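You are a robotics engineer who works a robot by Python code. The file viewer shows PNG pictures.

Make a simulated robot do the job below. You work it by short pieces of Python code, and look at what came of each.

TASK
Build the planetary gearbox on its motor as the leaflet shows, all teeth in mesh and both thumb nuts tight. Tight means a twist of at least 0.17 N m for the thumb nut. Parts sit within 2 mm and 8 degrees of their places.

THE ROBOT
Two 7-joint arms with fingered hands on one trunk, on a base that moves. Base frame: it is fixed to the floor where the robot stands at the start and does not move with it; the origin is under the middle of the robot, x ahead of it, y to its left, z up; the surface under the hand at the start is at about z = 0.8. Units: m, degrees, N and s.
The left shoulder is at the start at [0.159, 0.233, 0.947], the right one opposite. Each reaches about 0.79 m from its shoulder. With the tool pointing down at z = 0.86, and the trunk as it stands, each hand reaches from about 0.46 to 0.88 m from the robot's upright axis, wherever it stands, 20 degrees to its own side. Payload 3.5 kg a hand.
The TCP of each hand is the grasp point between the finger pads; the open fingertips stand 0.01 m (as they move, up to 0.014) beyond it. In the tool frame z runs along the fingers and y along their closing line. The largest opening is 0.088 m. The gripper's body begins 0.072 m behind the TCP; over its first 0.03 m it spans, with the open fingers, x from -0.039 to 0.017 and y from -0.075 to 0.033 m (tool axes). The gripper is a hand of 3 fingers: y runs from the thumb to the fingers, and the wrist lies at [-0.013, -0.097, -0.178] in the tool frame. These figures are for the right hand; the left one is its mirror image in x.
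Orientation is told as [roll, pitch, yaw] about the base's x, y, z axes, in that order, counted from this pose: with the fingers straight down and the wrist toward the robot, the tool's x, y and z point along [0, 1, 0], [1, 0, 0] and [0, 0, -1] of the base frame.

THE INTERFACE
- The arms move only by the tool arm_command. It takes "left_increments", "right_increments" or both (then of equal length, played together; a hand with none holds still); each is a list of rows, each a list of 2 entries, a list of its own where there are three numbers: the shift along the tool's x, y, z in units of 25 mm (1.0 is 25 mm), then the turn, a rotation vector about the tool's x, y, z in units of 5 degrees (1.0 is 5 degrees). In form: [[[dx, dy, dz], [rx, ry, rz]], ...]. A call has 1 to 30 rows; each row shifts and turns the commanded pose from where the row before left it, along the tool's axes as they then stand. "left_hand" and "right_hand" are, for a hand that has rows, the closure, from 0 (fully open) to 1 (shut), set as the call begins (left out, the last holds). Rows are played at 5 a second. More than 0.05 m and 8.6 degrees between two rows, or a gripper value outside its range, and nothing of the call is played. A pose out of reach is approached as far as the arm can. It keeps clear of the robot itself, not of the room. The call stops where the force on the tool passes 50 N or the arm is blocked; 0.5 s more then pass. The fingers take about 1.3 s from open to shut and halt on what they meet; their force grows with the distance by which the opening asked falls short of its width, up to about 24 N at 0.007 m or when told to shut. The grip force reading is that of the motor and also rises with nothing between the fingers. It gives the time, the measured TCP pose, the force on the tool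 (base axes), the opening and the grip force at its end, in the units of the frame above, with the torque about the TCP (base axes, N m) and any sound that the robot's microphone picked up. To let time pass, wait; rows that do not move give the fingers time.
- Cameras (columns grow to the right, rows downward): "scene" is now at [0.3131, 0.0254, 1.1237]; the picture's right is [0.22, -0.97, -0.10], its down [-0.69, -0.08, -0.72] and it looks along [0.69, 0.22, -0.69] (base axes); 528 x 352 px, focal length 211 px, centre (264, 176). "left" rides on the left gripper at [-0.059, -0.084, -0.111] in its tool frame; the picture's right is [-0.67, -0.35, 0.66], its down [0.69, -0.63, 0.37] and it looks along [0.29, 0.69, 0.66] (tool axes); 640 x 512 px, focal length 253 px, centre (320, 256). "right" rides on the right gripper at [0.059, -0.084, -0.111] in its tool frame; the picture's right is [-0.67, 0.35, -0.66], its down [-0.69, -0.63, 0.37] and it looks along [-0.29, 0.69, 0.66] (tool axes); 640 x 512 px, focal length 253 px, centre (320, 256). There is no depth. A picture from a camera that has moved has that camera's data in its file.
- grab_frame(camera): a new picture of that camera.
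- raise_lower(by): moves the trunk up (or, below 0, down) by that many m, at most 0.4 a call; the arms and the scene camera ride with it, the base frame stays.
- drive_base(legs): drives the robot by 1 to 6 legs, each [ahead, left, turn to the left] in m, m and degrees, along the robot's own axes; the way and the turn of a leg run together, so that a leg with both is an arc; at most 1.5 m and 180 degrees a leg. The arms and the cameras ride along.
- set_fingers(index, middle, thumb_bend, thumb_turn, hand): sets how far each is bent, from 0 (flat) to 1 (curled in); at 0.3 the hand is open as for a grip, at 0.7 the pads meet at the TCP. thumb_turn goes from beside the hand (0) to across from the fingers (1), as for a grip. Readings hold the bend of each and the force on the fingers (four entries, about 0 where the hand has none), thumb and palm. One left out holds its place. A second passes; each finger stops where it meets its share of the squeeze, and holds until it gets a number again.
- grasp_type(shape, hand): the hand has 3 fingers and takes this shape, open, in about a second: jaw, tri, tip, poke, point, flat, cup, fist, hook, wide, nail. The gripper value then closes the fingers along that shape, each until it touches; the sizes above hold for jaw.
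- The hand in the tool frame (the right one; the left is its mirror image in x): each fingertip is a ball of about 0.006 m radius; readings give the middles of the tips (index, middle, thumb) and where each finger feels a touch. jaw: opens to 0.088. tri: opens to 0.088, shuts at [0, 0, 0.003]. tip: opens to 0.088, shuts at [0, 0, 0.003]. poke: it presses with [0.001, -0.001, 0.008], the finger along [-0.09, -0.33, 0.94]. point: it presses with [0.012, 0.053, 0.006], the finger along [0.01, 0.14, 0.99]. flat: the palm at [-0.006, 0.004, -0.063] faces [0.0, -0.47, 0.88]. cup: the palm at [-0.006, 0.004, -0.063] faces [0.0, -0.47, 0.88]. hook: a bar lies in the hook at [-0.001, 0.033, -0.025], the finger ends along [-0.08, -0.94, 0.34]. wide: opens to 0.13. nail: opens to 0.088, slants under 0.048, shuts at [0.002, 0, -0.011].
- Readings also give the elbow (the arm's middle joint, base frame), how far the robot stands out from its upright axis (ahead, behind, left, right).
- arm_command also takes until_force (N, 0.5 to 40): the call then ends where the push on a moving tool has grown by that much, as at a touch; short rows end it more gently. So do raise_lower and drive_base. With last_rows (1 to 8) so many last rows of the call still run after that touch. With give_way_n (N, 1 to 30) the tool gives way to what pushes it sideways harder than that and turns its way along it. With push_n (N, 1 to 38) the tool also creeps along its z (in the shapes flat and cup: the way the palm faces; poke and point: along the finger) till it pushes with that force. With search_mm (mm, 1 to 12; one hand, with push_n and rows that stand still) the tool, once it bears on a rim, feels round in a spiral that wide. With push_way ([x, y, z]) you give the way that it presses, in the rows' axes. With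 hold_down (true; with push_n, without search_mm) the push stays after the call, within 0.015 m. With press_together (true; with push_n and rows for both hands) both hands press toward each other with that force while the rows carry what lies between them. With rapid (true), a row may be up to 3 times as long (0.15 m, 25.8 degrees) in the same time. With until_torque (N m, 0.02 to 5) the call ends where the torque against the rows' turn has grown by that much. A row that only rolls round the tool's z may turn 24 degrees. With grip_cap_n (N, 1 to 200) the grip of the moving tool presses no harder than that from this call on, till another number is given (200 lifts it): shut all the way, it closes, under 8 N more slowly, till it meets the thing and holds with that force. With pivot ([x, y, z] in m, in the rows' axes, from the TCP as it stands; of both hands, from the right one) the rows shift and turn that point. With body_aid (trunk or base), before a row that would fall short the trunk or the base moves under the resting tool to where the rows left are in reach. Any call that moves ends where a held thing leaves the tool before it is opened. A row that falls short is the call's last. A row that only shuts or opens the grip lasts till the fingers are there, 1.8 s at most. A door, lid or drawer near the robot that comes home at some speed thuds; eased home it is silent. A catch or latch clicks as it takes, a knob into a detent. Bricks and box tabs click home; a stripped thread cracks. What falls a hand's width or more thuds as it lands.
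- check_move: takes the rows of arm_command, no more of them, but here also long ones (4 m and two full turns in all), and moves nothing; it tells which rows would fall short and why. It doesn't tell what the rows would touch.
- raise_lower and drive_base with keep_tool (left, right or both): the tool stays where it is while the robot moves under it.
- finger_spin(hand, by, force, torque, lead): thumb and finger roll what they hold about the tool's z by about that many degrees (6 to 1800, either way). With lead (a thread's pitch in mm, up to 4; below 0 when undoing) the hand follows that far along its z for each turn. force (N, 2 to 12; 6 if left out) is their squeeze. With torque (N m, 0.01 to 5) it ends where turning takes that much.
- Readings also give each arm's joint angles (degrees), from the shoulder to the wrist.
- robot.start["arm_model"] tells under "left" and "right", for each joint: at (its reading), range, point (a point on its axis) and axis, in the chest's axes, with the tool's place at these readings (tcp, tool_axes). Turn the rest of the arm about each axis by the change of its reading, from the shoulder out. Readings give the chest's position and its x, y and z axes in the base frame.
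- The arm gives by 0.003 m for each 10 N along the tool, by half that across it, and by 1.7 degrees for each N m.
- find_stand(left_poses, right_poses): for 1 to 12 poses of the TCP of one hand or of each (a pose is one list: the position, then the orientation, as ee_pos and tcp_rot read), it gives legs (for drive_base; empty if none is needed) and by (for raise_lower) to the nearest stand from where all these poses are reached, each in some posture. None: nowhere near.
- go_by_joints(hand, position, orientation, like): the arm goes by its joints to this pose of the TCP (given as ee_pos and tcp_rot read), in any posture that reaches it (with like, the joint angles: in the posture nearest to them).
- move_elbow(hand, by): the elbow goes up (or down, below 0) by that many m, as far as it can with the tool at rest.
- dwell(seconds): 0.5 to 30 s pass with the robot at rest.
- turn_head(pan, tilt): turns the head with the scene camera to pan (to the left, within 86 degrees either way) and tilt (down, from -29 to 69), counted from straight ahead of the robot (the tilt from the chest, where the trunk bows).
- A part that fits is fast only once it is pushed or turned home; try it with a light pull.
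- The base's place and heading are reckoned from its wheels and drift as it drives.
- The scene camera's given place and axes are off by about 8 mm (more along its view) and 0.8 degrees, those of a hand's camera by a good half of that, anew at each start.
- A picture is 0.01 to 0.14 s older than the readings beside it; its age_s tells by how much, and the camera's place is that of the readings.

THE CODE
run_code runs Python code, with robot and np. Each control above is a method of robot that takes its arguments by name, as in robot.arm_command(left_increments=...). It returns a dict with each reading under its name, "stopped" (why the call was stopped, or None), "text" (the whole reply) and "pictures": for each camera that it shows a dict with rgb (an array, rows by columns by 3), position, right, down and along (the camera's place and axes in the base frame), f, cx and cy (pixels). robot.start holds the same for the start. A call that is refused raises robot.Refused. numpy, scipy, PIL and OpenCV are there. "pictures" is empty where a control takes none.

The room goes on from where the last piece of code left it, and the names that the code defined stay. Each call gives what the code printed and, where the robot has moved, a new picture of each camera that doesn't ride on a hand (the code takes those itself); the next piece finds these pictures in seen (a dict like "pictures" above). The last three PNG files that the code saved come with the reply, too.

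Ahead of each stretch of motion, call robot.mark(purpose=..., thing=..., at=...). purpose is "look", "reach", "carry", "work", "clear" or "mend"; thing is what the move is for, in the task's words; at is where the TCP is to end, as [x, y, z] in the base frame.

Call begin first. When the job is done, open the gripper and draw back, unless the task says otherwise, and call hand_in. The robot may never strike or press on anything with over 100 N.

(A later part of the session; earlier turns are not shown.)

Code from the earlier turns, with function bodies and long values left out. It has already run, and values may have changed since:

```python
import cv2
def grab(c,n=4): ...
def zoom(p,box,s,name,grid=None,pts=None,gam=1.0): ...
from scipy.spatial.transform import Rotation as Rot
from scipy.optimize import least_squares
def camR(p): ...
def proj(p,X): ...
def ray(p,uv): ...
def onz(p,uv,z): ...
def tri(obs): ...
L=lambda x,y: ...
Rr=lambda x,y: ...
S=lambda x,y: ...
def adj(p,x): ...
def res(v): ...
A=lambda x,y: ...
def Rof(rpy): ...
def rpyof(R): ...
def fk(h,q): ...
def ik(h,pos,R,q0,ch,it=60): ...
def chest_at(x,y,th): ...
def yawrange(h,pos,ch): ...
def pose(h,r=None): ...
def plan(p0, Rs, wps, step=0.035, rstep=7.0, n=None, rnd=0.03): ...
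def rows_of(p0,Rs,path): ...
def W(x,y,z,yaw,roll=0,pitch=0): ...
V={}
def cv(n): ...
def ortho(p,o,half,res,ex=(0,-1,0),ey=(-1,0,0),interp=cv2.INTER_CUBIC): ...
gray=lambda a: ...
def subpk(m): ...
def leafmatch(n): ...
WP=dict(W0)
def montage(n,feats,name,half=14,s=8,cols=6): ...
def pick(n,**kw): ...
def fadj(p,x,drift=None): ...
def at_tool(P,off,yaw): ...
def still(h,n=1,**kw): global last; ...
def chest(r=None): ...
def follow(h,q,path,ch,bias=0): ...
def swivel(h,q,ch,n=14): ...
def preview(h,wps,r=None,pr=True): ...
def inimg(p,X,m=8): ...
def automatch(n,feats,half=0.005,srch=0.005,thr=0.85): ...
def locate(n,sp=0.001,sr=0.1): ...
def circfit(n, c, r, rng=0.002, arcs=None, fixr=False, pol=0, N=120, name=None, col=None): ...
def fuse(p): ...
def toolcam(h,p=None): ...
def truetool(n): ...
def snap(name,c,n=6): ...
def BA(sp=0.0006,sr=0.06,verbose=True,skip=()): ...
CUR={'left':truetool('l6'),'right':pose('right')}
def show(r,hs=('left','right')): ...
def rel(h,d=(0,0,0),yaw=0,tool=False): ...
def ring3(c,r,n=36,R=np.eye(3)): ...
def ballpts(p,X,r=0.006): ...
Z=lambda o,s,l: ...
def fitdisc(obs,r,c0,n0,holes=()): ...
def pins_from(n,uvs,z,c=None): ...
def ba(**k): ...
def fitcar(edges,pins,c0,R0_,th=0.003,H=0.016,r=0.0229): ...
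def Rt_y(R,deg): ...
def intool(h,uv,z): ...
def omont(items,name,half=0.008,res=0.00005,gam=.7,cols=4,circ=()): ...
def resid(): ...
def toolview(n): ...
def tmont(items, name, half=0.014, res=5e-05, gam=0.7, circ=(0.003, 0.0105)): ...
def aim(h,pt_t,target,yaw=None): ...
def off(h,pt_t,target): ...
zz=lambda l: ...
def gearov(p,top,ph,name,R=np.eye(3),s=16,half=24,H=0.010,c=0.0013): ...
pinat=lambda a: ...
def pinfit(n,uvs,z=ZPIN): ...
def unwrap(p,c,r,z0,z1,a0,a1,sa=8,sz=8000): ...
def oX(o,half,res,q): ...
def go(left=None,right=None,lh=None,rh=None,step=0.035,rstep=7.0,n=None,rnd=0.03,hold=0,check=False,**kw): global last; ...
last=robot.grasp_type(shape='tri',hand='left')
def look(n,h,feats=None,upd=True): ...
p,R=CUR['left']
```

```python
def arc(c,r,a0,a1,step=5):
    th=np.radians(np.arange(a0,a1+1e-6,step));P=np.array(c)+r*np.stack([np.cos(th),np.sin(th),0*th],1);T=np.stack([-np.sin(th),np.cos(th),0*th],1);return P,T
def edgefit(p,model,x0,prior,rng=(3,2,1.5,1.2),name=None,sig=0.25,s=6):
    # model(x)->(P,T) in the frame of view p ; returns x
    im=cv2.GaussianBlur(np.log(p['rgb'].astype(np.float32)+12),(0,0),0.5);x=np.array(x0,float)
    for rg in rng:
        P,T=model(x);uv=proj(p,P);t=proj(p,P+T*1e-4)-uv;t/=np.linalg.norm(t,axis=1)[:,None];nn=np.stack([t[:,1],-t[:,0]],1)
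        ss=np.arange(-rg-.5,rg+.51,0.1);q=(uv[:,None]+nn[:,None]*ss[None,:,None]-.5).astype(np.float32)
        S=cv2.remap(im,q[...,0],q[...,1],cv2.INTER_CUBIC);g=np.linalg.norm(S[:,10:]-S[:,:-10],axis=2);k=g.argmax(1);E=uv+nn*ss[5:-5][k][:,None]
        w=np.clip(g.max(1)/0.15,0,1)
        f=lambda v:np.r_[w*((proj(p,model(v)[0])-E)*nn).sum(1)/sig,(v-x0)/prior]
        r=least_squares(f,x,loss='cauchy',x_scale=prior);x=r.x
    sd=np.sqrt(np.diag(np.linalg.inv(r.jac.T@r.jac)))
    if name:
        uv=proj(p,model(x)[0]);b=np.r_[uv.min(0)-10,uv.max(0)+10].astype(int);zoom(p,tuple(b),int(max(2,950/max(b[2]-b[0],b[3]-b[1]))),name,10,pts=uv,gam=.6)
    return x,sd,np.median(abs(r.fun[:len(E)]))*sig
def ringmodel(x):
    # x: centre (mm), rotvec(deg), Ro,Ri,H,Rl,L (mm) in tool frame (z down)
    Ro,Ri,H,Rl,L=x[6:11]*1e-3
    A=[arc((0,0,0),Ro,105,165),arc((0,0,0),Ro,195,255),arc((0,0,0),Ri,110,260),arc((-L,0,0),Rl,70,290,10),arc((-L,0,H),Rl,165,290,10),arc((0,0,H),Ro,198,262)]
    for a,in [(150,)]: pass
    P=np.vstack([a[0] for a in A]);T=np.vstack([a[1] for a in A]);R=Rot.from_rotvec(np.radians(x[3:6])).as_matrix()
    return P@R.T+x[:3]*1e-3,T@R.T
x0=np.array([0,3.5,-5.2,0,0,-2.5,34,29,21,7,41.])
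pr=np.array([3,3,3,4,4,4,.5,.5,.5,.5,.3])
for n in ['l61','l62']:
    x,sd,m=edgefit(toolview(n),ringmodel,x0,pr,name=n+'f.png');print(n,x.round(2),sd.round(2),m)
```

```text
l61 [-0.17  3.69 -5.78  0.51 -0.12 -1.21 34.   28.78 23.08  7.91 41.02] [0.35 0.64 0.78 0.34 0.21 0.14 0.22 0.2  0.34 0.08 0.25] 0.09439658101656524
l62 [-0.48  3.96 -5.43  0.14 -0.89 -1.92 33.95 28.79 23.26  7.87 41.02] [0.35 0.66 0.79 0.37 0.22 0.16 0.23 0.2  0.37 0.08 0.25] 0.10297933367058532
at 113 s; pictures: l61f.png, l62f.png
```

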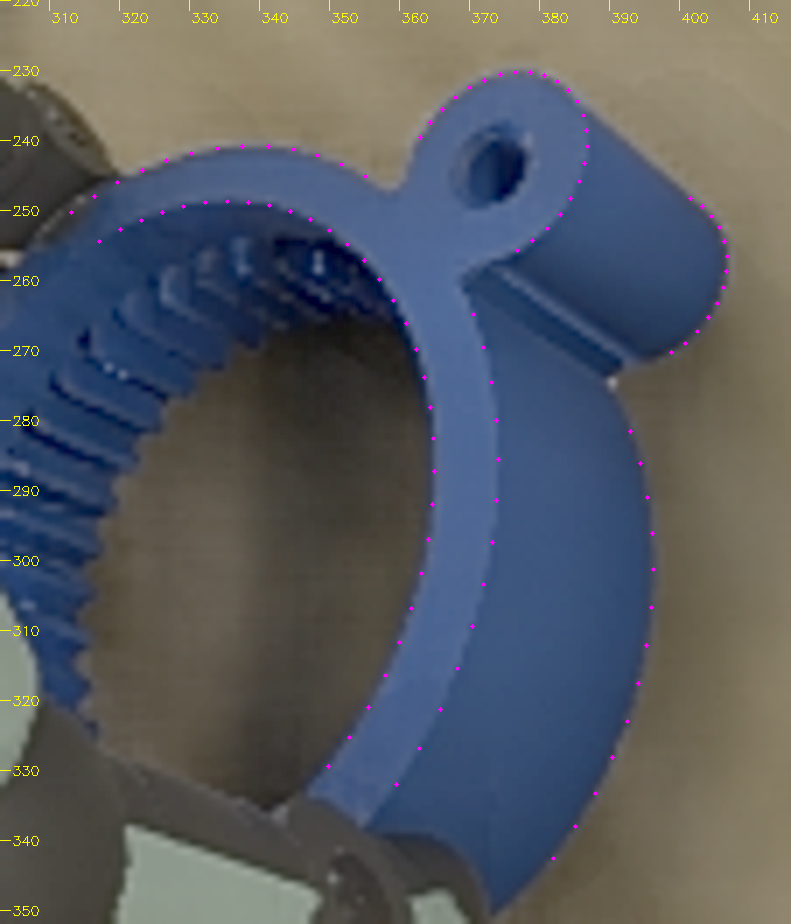

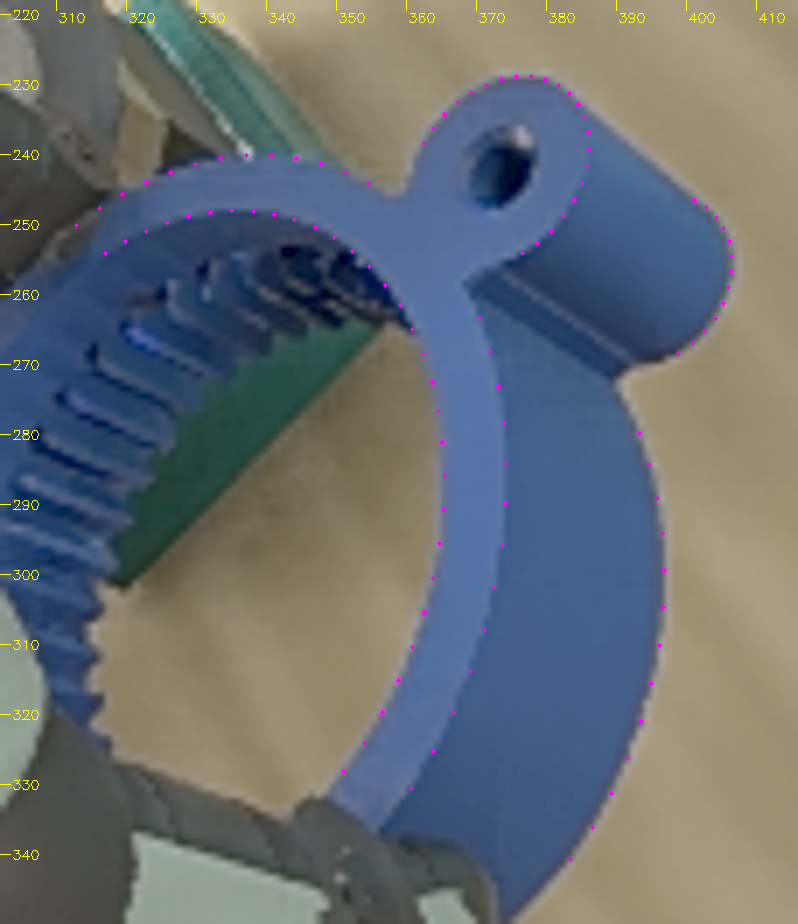

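```python
SL=np.array([0.6402,0.1504,0.9084]);SR=np.array([0.6525,0.0694,0.9083])
print(WP['studL_top'],WP['studR_top'])
def ringpose(x):
    R=Rot.from_rotvec(np.radians(x[3:6])).as_matrix();c=x[:3]*1e-3
    return c+R@np.array([0,0,x[8]*1e-3]),c+R@np.array([x[10]*1e-3,0,x[8]*1e-3]),c+R@np.array([-x[10]*1e-3,0,x[8]*1e-3])
xr=x.copy();cb,hp,hm=ringpose(xr);print(cb,hp,hm)
M=(SL+SR)/2
tgt=at_tool(M+[0,0,0.004],cb,6.7);print(tgt[0])
go(left=[W(0.622,0.185,0.945,-50),W(0.640,0.12,0.945,-3),tgt],hold=2)
look('l63','left',feats=['nutR','nutL','puck','cover','coverL','coverR','gh1','gh2','gh3'])
x,sd,m=edgefit(toolview('l63'),ringmodel,xr,pr,name='f.png');print(x.round(2),m)
```

```text
[0.6402 0.1504 0.9084] [0.6525 0.0694 0.9083]
[-0.0008  0.0039  0.0178] [0.0402 0.0025 0.0185] [-0.0418  0.0053  0.0172]
[0.6424 0.1103 0.9302]
t 117.5 stopped: None
left [0.6415, 0.1096, 0.9308] [0.1, -0.2, 6.7] F [0.5, 0.1, 0.1] M [-0.01, -0.01, -0.01] w 0.0552 grip 9.1 [4.6, 3.7, 0.0, 0.0, 8.1, 0.0] tips [[-0.008, 0.0365, 0.0032], [0.0077, 0.0352, 0.0028], [-0.0015, -0.032, 0.0018]] elbow z 1.1009
   left_mean force : [0.22, -0.16, -0.01]
   left_touch : [[-0.008, 0.0361, 0.0032], [0.0081, 0.0357, 0.0033], [-0.0011, -0.0304, 0.0024]]
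   right_mean force : [0.11, 0.08, -0.33]
l63 n 55 dpos(base,mm) [ 1.15 -1.37  0.17] drot deg [-0.02  0.01 -0.01] sd [0.31 0.2  0.15] rms 0.61
l63 47 ['nutL', 'puck', 'cover', 'coverL', 'coverR', 'gh1', 'gh2', 'gh3'] 
 true [0.6424 0.1077 0.9307] [ 0.29 -0.12  6.69] minus CUR mm [ 0.   -2.61  0.57] [ 0.29 -0.12 -0.01]
[-0.31  3.94 -5.81  0.38 -0.46 -1.66 34.08 28.72 23.32  7.97 41.  ] 0.15076818190165875
at 118 s; pictures: scene, l63.png, f.png
```

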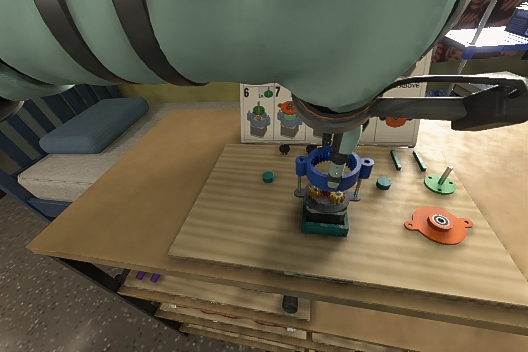

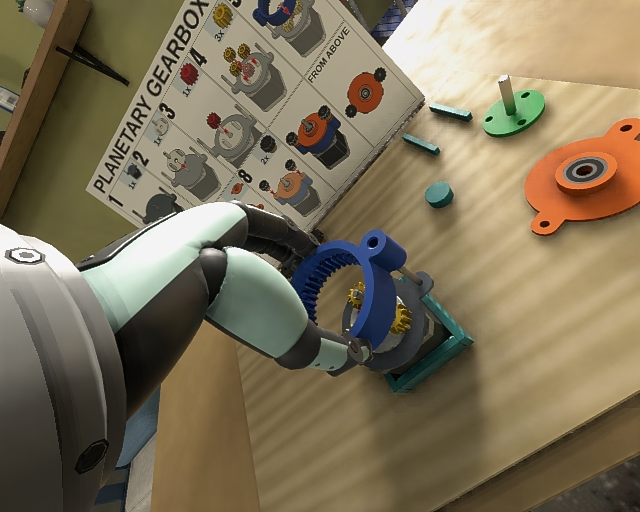

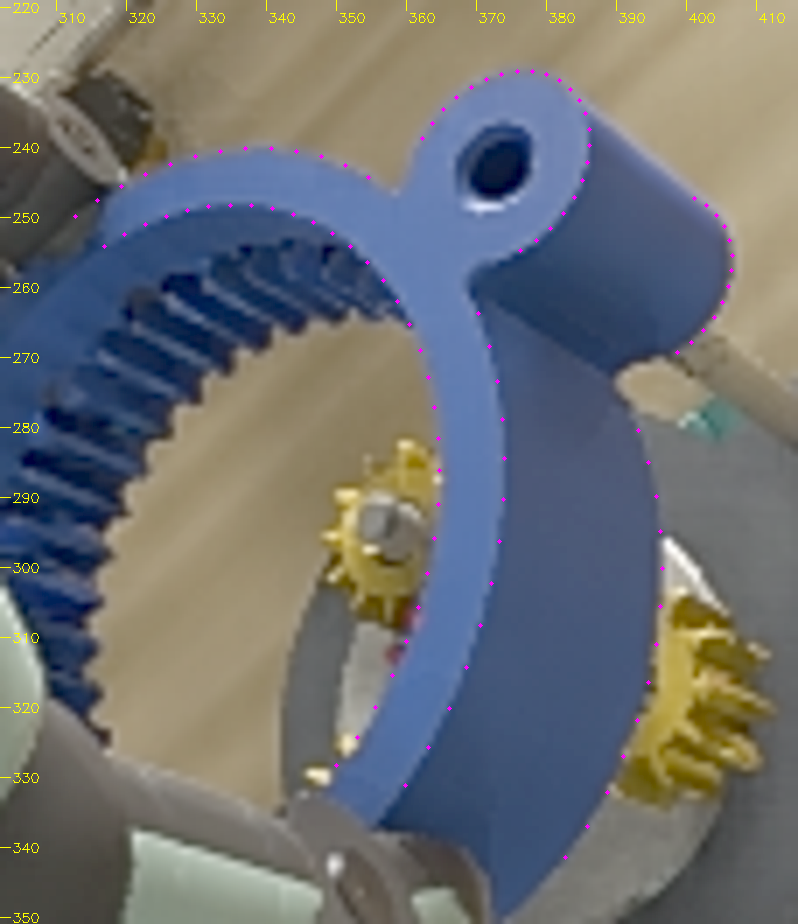

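```python
xr=x.copy();cb,hp,hm=ringpose(xr);off('left',hp,SL);off('left',hm,SR)
snap('s71','scene')
pts=[proj(cv('l63'),SR-[0,0,d]) for d in (0,.005,.01,.015,.02,.03,.037)]
zoom(V['l63'],(370,235,450,320),10,'a.png',10,pts=pts,gam=.7)
zoom(V['s71'],(285,140,385,215),10,'c.png',10,gam=.6)
```

```text
offset mm [ 0.06 -2.14  4.71]
offset mm [-0.33 -2.26  5.06]
at 118 s; pictures: s71.png, a.png, c.png
```

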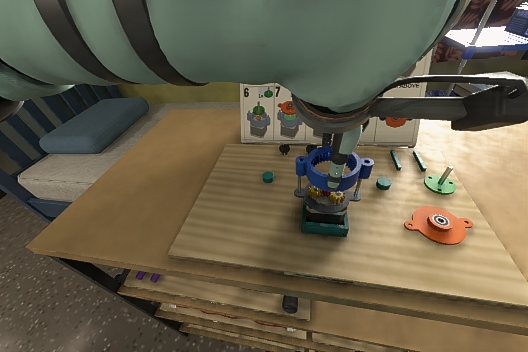

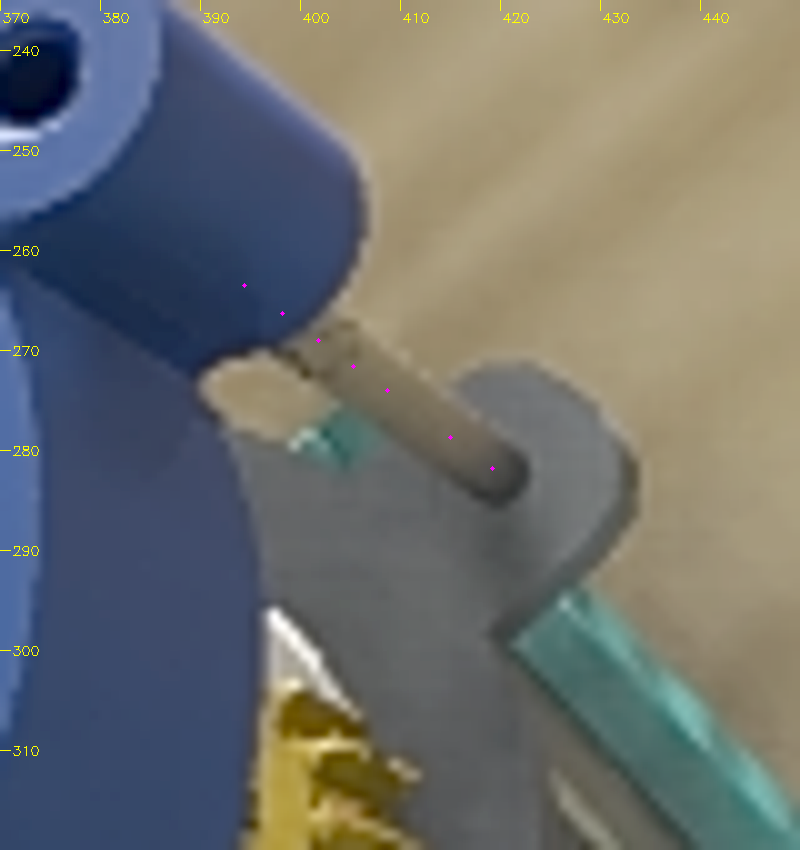

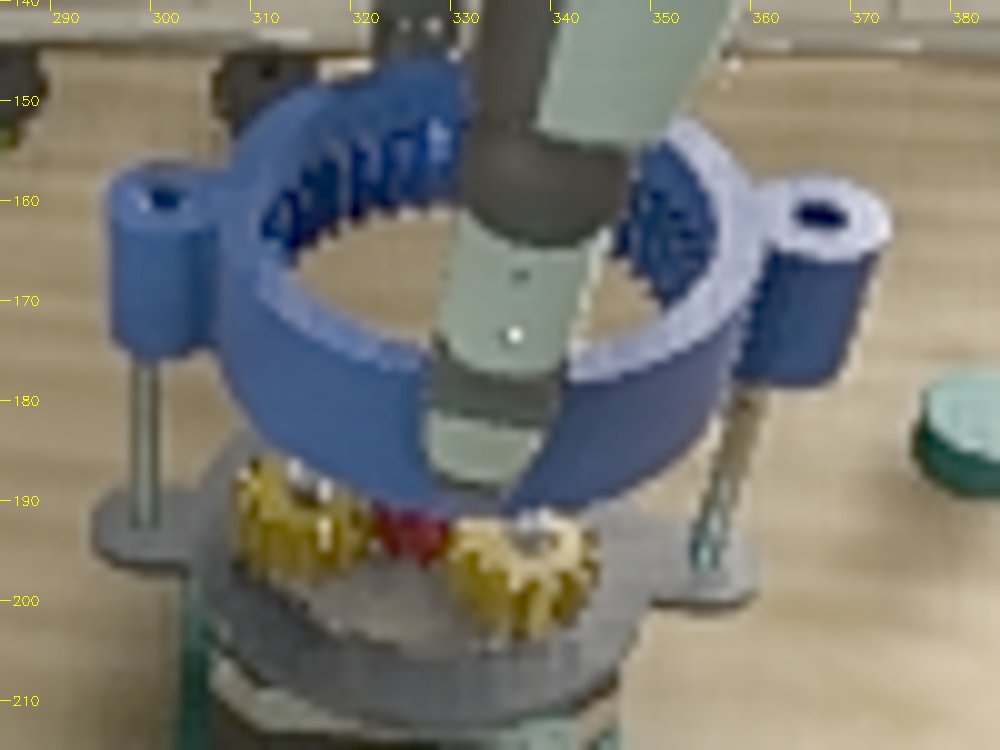

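```python
p,R=CUR['left']
go(left=[(p+np.array([0.0001,0.0022,-0.0025]),R)],hold=2)
F=['nutL','puck','cover','coverL','coverR','gh1','gh2','gh3']
look('l64','left',feats=F)
x,sd,m=edgefit(toolview('l64'),ringmodel,xr,pr);print(x.round(2),m)
xr=x.copy();cb,hp,hm=ringpose(xr);off('left',hp,SL);off('left',hm,SR)
snap('s72','scene');zoom(V['s72'],(285,140,385,215),10,'c.png',10,gam=.6)
```

```text
t 118.2 stopped: None
left [0.6421, 0.1121, 0.9285] [0.2, -0.2, 6.7] F [0.1, -0.1, -0.1] M [-0.05, -0.01, -0.01] w 0.0552 grip 9.4 [4.5, 3.7, 0.1, 0.0, 7.9, 0.1] tips [[-0.008, 0.0365, 0.0032], [0.0077, 0.0352, 0.0028], [-0.0015, -0.032, 0.0018]] elbow z 1.0974
   left_mean force : [0.12, 0.28, -0.17]
   left_touch : [[-0.0084, 0.0362, 0.0026], [0.0079, 0.0361, 0.0034], [-0.0013, -0.031, 0.0023]]
   right_mean force : [-0.26, 0.0, 0.34]
l64 n 55 dpos(base,mm) [-0.03 -1.05 -0.46] drot deg [ 0.01  0.04 -0.01] sd [0.33 0.21 0.16] rms 0.26
l64 49 ['puck', 'cover', 'coverL', 'gh1', 'gh2', 'gh3'] 
 true [0.6424 0.111  0.9276] [ 0.27 -0.1   6.61] minus CUR mm [-0.1   1.1  -0.62] [-0.02  0.01 -0.07]
[-0.47  4.13 -5.51  0.27 -0.76 -1.87 34.02 28.7  23.48  7.93 40.98] 0.12031265722158288
offset mm [0.24 0.87 0.9 ]
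offset mm [0.03 0.81 1.7 ]
at 118 s; pictures: scene, l64.png, s72.png, c.png
```

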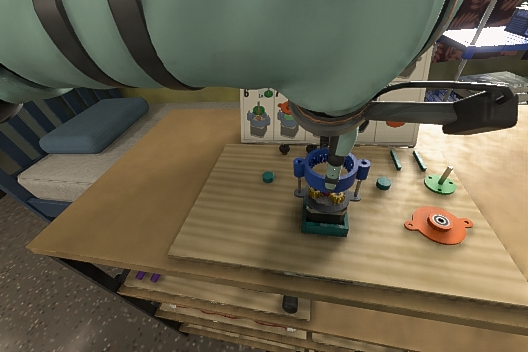

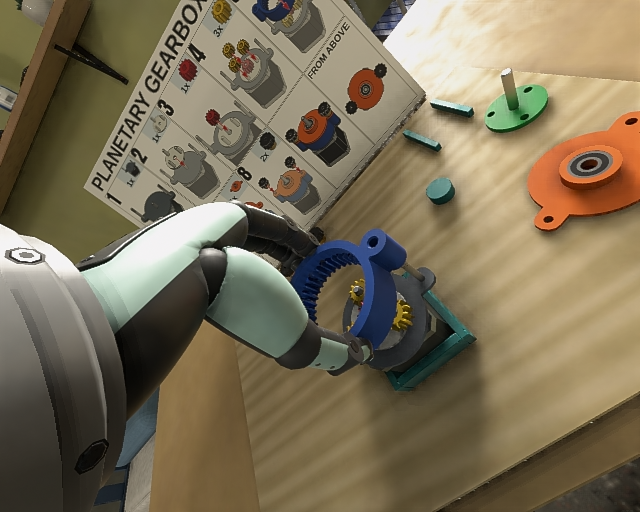

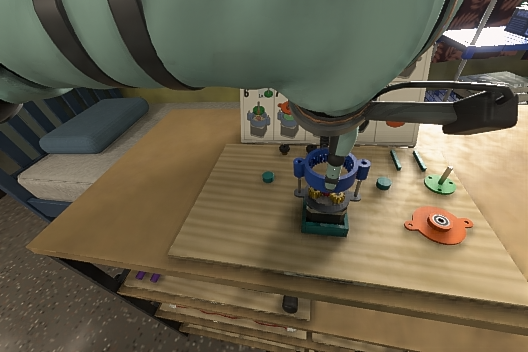

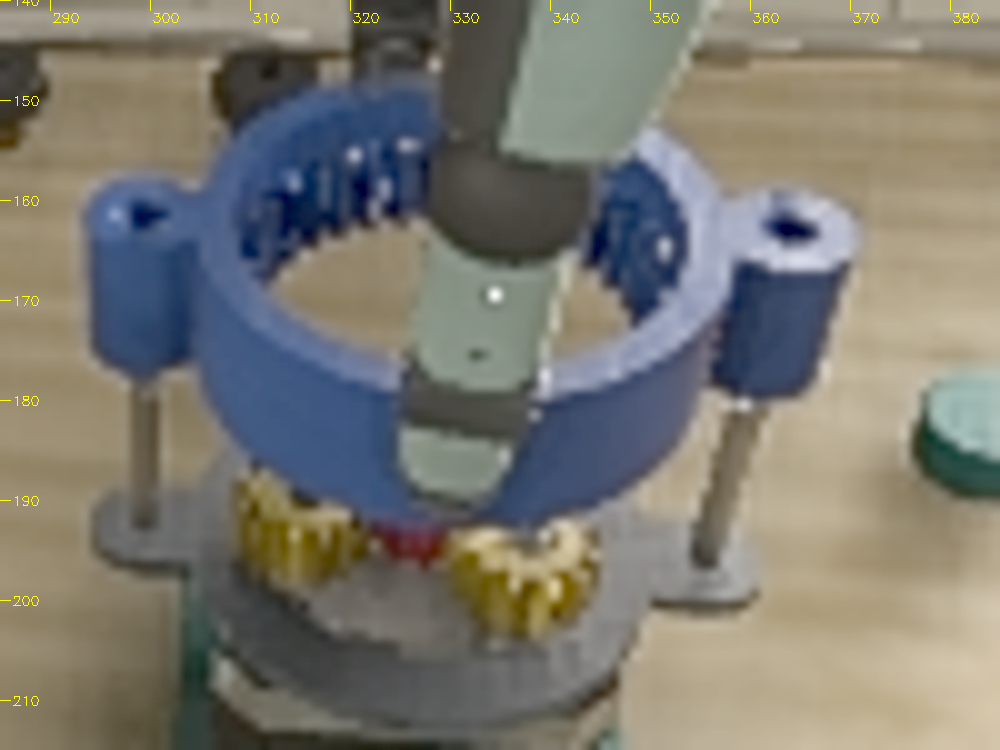

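```python
p,R=CUR['left']
go(left=[(p+np.array([-0.0001,-0.0005,-0.002]),R),(p+np.array([-0.0001,-0.0006,-0.022]),R)],step=0.0025,rnd=0.001,hold=1,until_force=3)
look('l65','left',feats=F)
x,sd,m=edgefit(toolview('l65'),ringmodel,xr,pr);print(x.round(2),m)
xr=x.copy();cb,hp,hm=ringpose(xr);off('left',hp,SL);off('left',hm,SR)
snap('s73','scene');zoom(V['s73'],(285,140,385,215),10,'c.png',10,gam=.6)
```

```text
t 121.2 stopped: None
left [0.6425, 0.1108, 0.9068] [0.2, -0.2, 6.7] F [-1.1, 0.3, 0.1] M [-0.04, 0.02, 0.03] w 0.0552 grip 8.1 [4.4, 4.1, 0.0, 0.1, 8.4, 0.0] tips [[-0.0067, 0.0358, 0.0033], [0.0077, 0.0352, 0.0028], [0.0002, -0.0324, 0.0015]] elbow z 1.0877
   left_touch : [[-0.0066, 0.0363, 0.0028], [0.0074, 0.0368, 0.0038], [0.0002, -0.031, 0.0015]]
l65 n 51 dpos(base,mm) [ 0.21 -1.76 -0.45] drot deg [-0.06  0.05  0.06] sd [0.35 0.22 0.18] rms 0.45
l65 45 ['puck', 'cover', 'coverL', 'gh1', 'gh2', 'gh3'] 
 true [0.6426 0.1094 0.9059] [ 0.3  -0.11  6.67] minus CUR mm [ 0.34 -0.93  0.26] [ 0.03 -0.01  0.05]
[-0.2   3.9  -5.56  0.87  0.35 -2.08 34.17 28.87 23.33  8.04 40.92] 0.1398535590951272
offset mm [ -0.27  -0.07 -19.81]
offset mm [ -0.13   0.04 -20.66]
at 121 s; pictures: scene, l65.png, s73.png, c.png
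```

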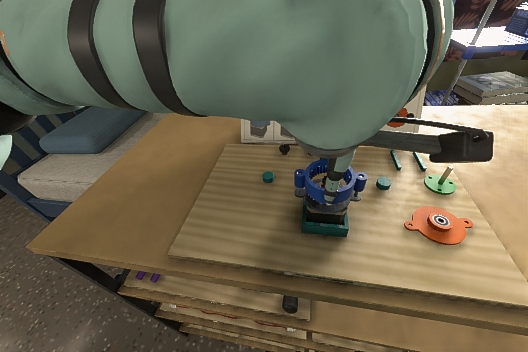

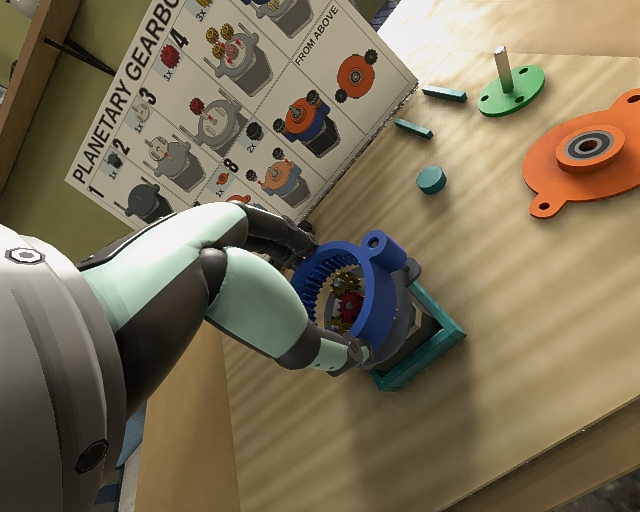

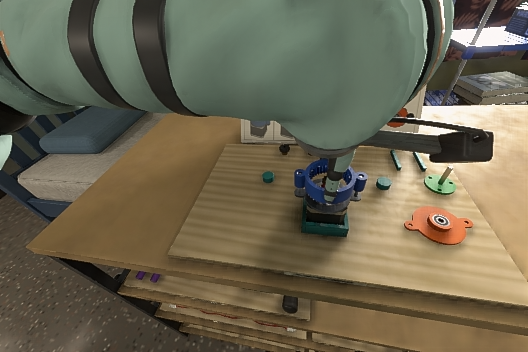

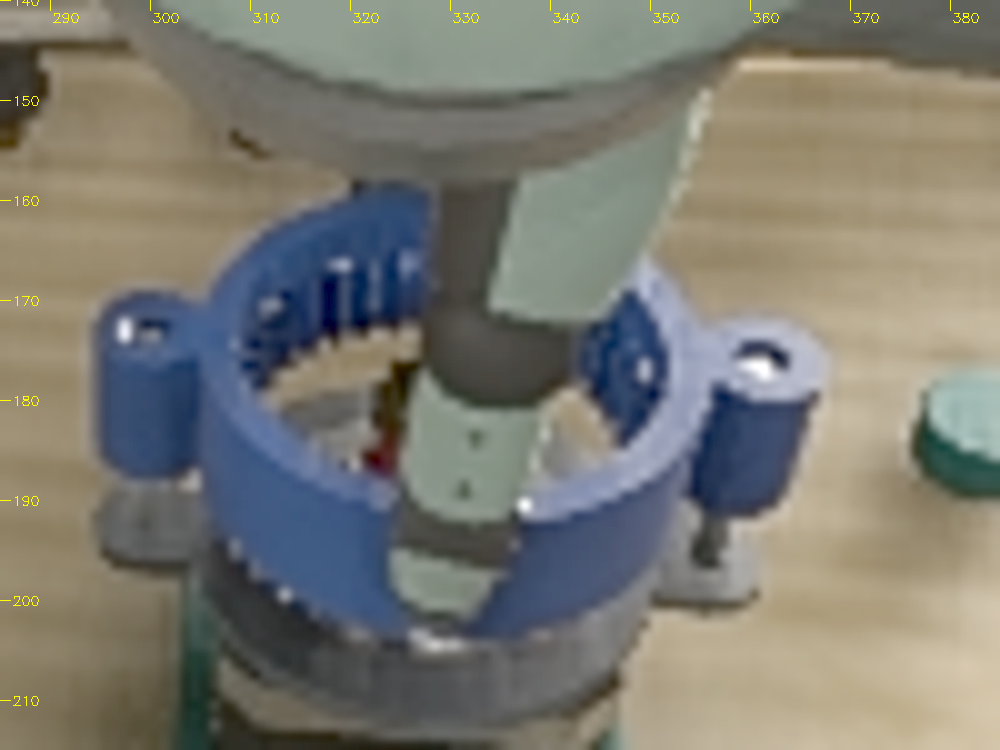

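```python
p,R=CUR['left']
go(left=[(p+np.array([0.0,0.0,-0.018]),R)],step=0.0015,hold=1,until_force=4)
look('l66','left',feats=F)
x,sd,m=edgefit(toolview('l66'),ringmodel,xr,pr);print(x.round(2),m)
xr=x.copy();cb,hp,hm=ringpose(xr);off('left',hp,SL);off('left',hm,SR)
zoom(V['l66'],(280,220,440,390),6,'a.png',10,gam=.6)
snap('s74','scene');zoom(V['s74'],(285,150,385,225),10,'c.png',10,gam=.6)
```

```text
t 122.9 stopped: stopped in row 6 (left hand): the force on the tool changed by as much as was asked; the commanded pose now lies on the row's line, as far along as the tool got
left [0.6429, 0.1108, 0.9026] [0.1, -0.2, 6.7] F [-1.2, 0.6, -0.2] M [0.0, 0.0, -0.01] w 0.0552 grip 9.0 [4.0, 3.9, 0.1, 0.0, 8.4, 0.0] tips [[-0.0086, 0.0358, 0.0028], [0.0077, 0.0352, 0.0028], [0.0002, -0.0324, 0.0015]] elbow z 1.0894
   left_touch : [[-0.0065, 0.0353, 0.0029], [0.0071, 0.0365, 0.0044], [-0.0006, -0.0309, 0.0017]]
   stopped in row 6 (left hand) : the force on the tool changed by as much as was asked; the commanded pose now lies on the row's line, as far along as the tool got
 CUR from reading left
l66 n 51 dpos(base,mm) [-0.14 -1.53  0.13] drot deg [-0.02  0.08  0.05] sd [0.34 0.21 0.18] rms 0.43
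l66 45 ['puck', 'cover', 'coverL', 'gh1', 'gh2', 'gh3'] 
 true [0.6425 0.1097 0.9028] [ 0.28 -0.15  6.69] minus CUR mm [-0.45 -1.1   0.24] [ 0.18  0.05 -0.01]
[ 0.08  3.94 -6.14  0.15 -0.89 -2.13 34.16 28.89 23.31  8.04 40.93] 0.14326981830519941
offset mm [ -0.09   0.   -23.16]
offset mm [  0.15   0.11 -22.18]
at 123 s; pictures: scene, a.png, s74.png, c.png
```

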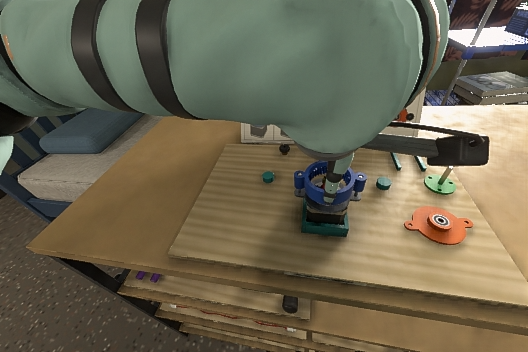

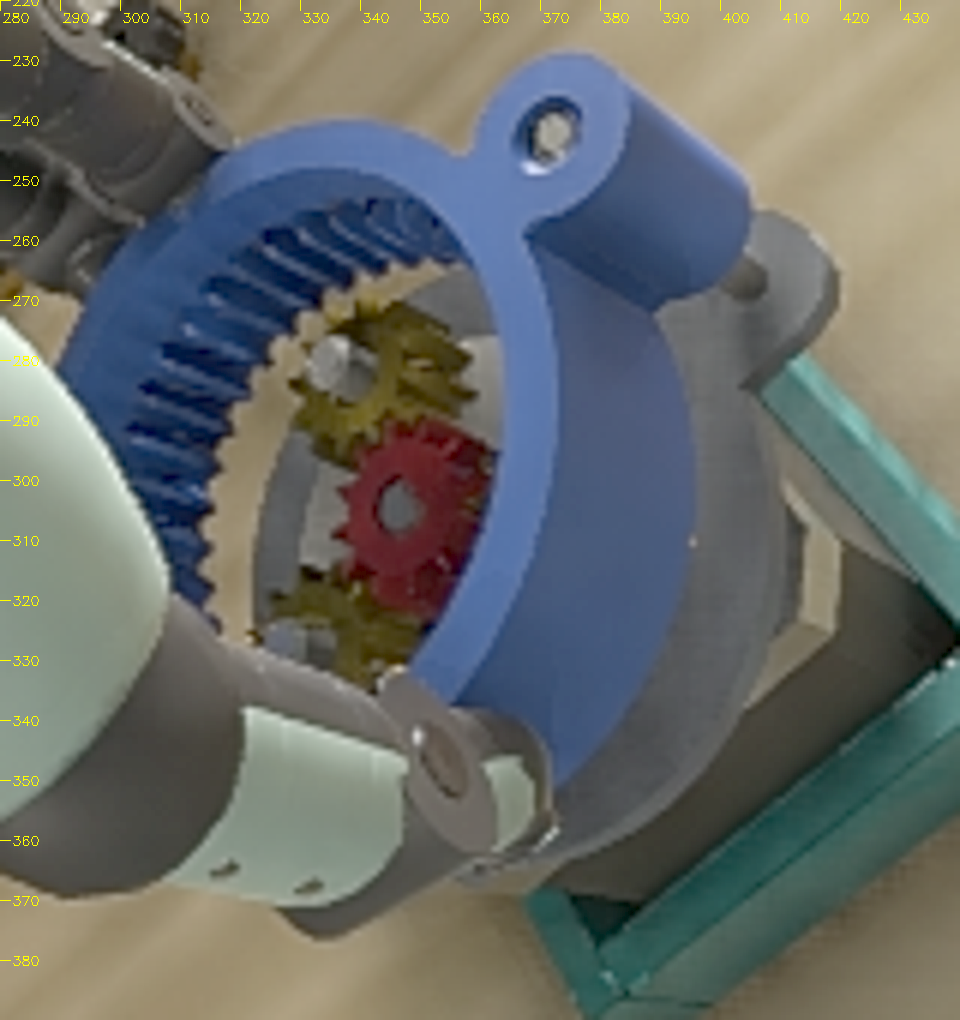

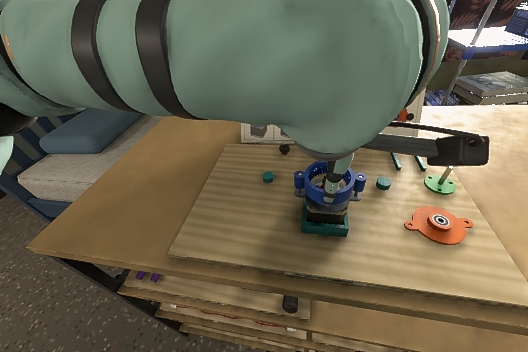

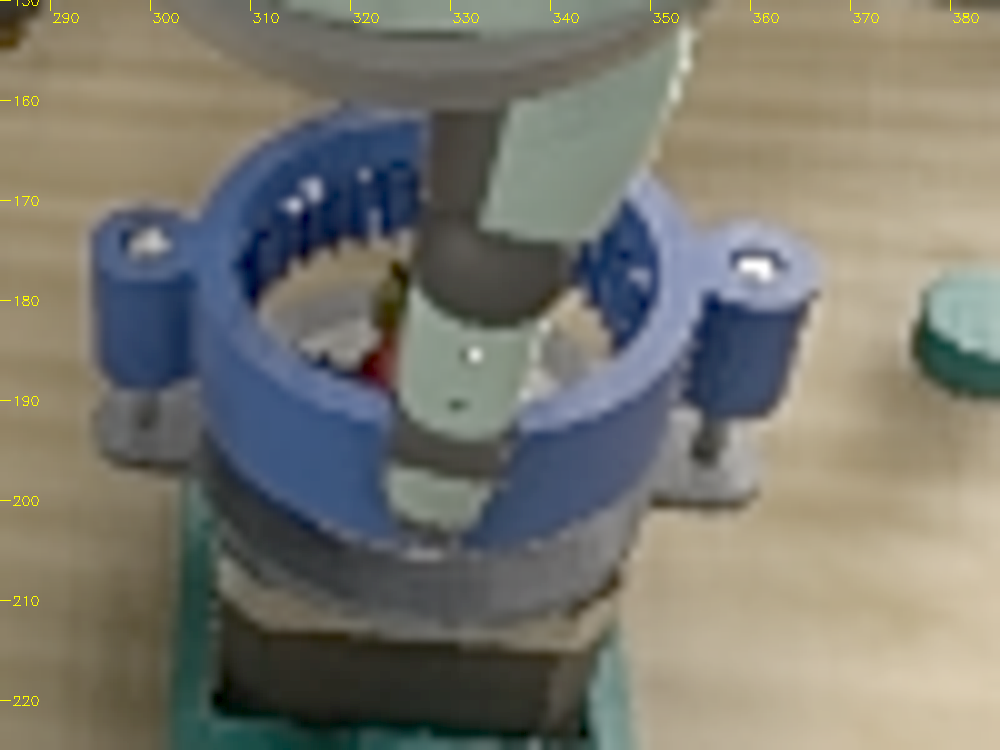

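```python
Cc=np.array([0.6462,0.1104,0.8855])
omont([('l65',Cc+[0.008,0,0]),('l66',Cc+[0.008,0,0])],'a.png',half=0.028,res=0.00007,gam=.55,cols=2)
print(last['text'])
```

```text
time_s: 122.9
left_ee_pos: [0.6429, 0.1108, 0.9026]
left_tcp_rot: [0.1, -0.2, 6.7]
left_ft_force: [-1.2, 0.6, -0.2]
left_moment: [0.0, 0.0, -0.01]
left_width: 0.0552
left_finger_force: 9.0
left_shape: tri
left_bend: [0.42, 0.42, 0.47, 0.99]
left_finger forces: [4.0, 3.9, 0.1, 0.0, 8.4, 0.0]
left_fingertips: [[-0.0086, 0.0358, 0.0028], [0.0077, 0.0352, 0.0028], [0.0002, -0.0324, 0.0015]]
left_touch: [[-0.0065, 0.0353, 0.0029], [0.0071, 0.0365, 0.0044], [-0.0006, -0.0309, 0.0017]]
left_joint angles: [134.6, 48.9, -78.9, 113.0, 112.7, -108.5, 128.9]
left_elbow: [0.4925, 0.3942, 1.0894]
right_ee_pos: [0.622, -0.1636, 1.0893]
right_tcp_rot: [0.0, -0.1, 9.5]
right_ft_force: [0.2, -0.4, -0.6]
right_moment: [0.04, 0.02, 0.01]
right_width: 0.0876
right_finger_force: 0.0
right_shape: jaw
right_bend: [0.3, 0.3, 0.3, 0.97]
right_finger forces: [0.0, 0.0, 0.0, 0.1, 0.0, 0.0]
right_fingertips: [[0.0046, 0.0489, 0.0025], [-0.0094, 0.0495, 0.0027], [0.0002, -0.0502, 0.0008]]
right_joint angles: [169.2, 95.6, -94.1, 109.9, -113.5, 116.2, -172.7]
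right_elbow: [0.4044, -0.4031, 1.1153]
left joints allow a turn about the tool's z of: [130.0, -70.0]
trunk travel left (down, up): [-0.053, 0.402]
robot x, y, heading: [0.1104, 0.0456, 6.8]
stands out: [0.595, 0.255, 0.352, 0.549]
chest position: [0.2091, 0.0577, 0.9503]
chest axes: [[0.904, 0.108, -0.4137], [-0.1182, 0.993, 0.0009], [0.4109, 0.048, 0.9104]]
head pan, tilt: [13.7, 19.9]
stops so far: 1
stopped in row 6 (left hand): the force on the tool changed by as much as was asked; the commanded pose now lies on the row's line, as far along as the tool got
at 123 s; pictures: a.png
```

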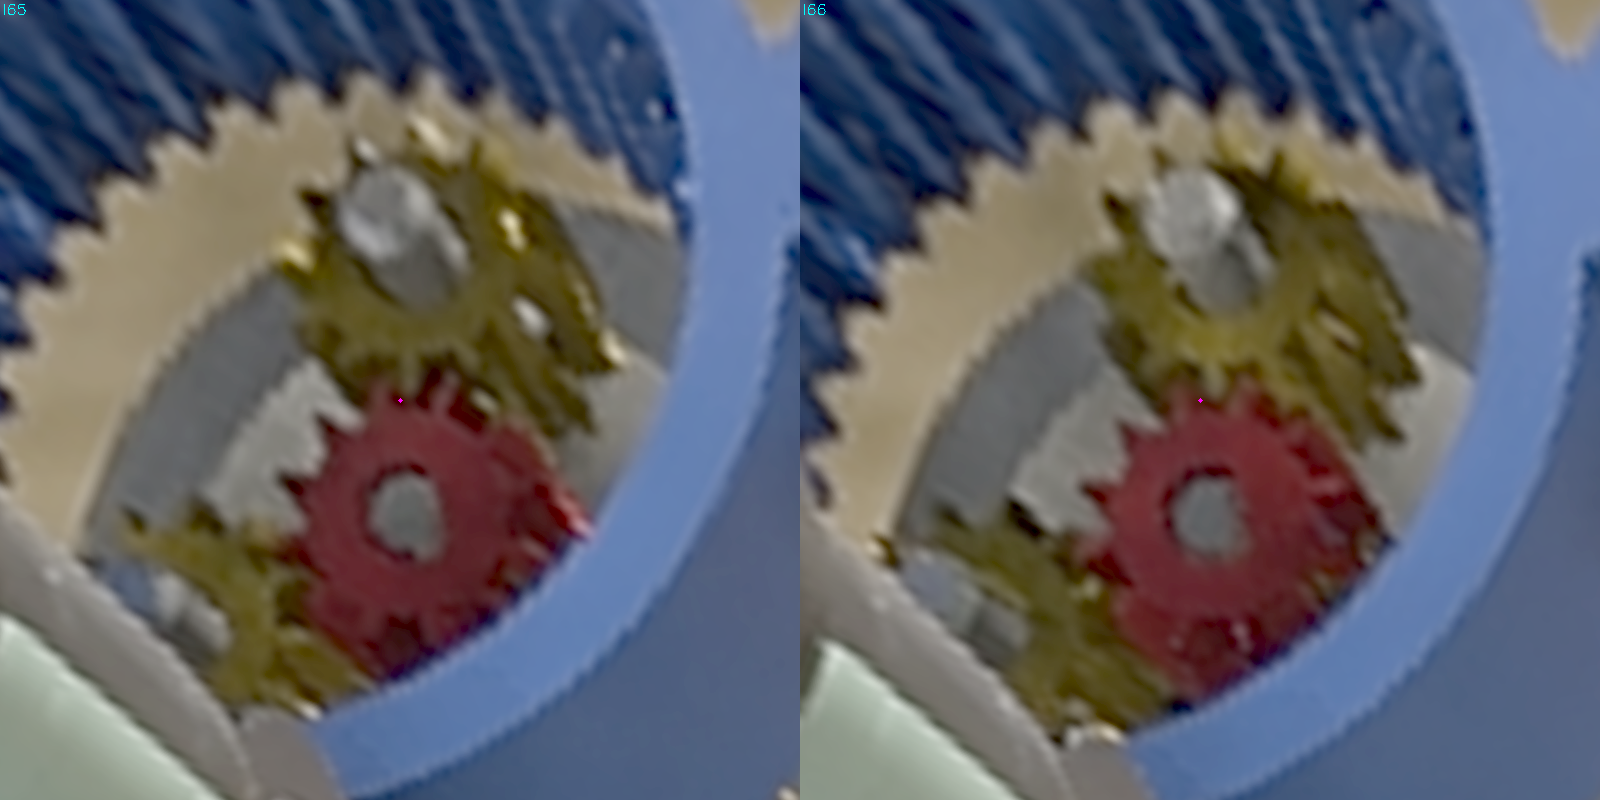

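```python
p,R=CUR['left']
robot.mark(purpose='work',thing='ring gear',at=[0.642,0.110,0.888])
go(left=[(p+np.array([-0.0004,0.0002,-0.015]),R)],step=0.001,hold=1,until_force=8)
look('l67','left',feats=F)
x,sd,m=edgefit(toolview('l67'),ringmodel,xr,pr);print(x.round(2),m)
xr=x.copy();cb,hp,hm=ringpose(xr);off('left',hp,SL);off('left',hm,SR)
zoom(V['l67'],(280,220,440,390),6,'a.png',10,gam=.6)
omont([('l66',Cc+[0.008,0,0]),('l67',Cc+[0.008,0,0])],'b.png',half=0.028,res=0.00007,gam=.55,cols=2)
```

```text
t 127.2 stopped: None
left [0.6427, 0.1104, 0.8907] [0.2, -0.5, 6.8] F [-2.3, -0.2, 5.8] M [0.01, -0.05, 0.04] w 0.0548 grip 9.1 [4.1, 4.6, 0.1, 0.0, 9.6, 0.0] tips [[-0.0086, 0.0358, 0.0028], [0.0077, 0.0352, 0.0028], [-0.0003, -0.0319, 0.0031]] elbow z 1.0799
   left_touch : [[-0.008, 0.0352, 0.003], [0.0069, 0.0344, 0.0052], [-0.0004, -0.0316, 0.0035]]
l67 n 53 dpos(base,mm) [ 0.  -0.3 -0.2] drot deg [0.06 0.03 0.03] sd [0.29 0.2  0.16] rms 1.28
l67 47 ['puck', 'cover', 'coverL', 'gh1', 'gh2', 'gh3'] 
 true [0.6425 0.1095 0.8901] [ 0.24 -0.3   6.63] minus CUR mm [ 0.44 -0.37  2.29] [-0.04 -0.15 -0.06]
[ 0.11  3.36 -4.88  0.67  0.19 -1.5  34.01 28.75 23.27  7.91 41.01] 0.14543978393117246
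offset mm [ -0.37   0.35 -36.33]
offset mm [ -1.07   0.15 -36.86]
at 127 s; pictures: scene, l67.png, a.png, b.png
```

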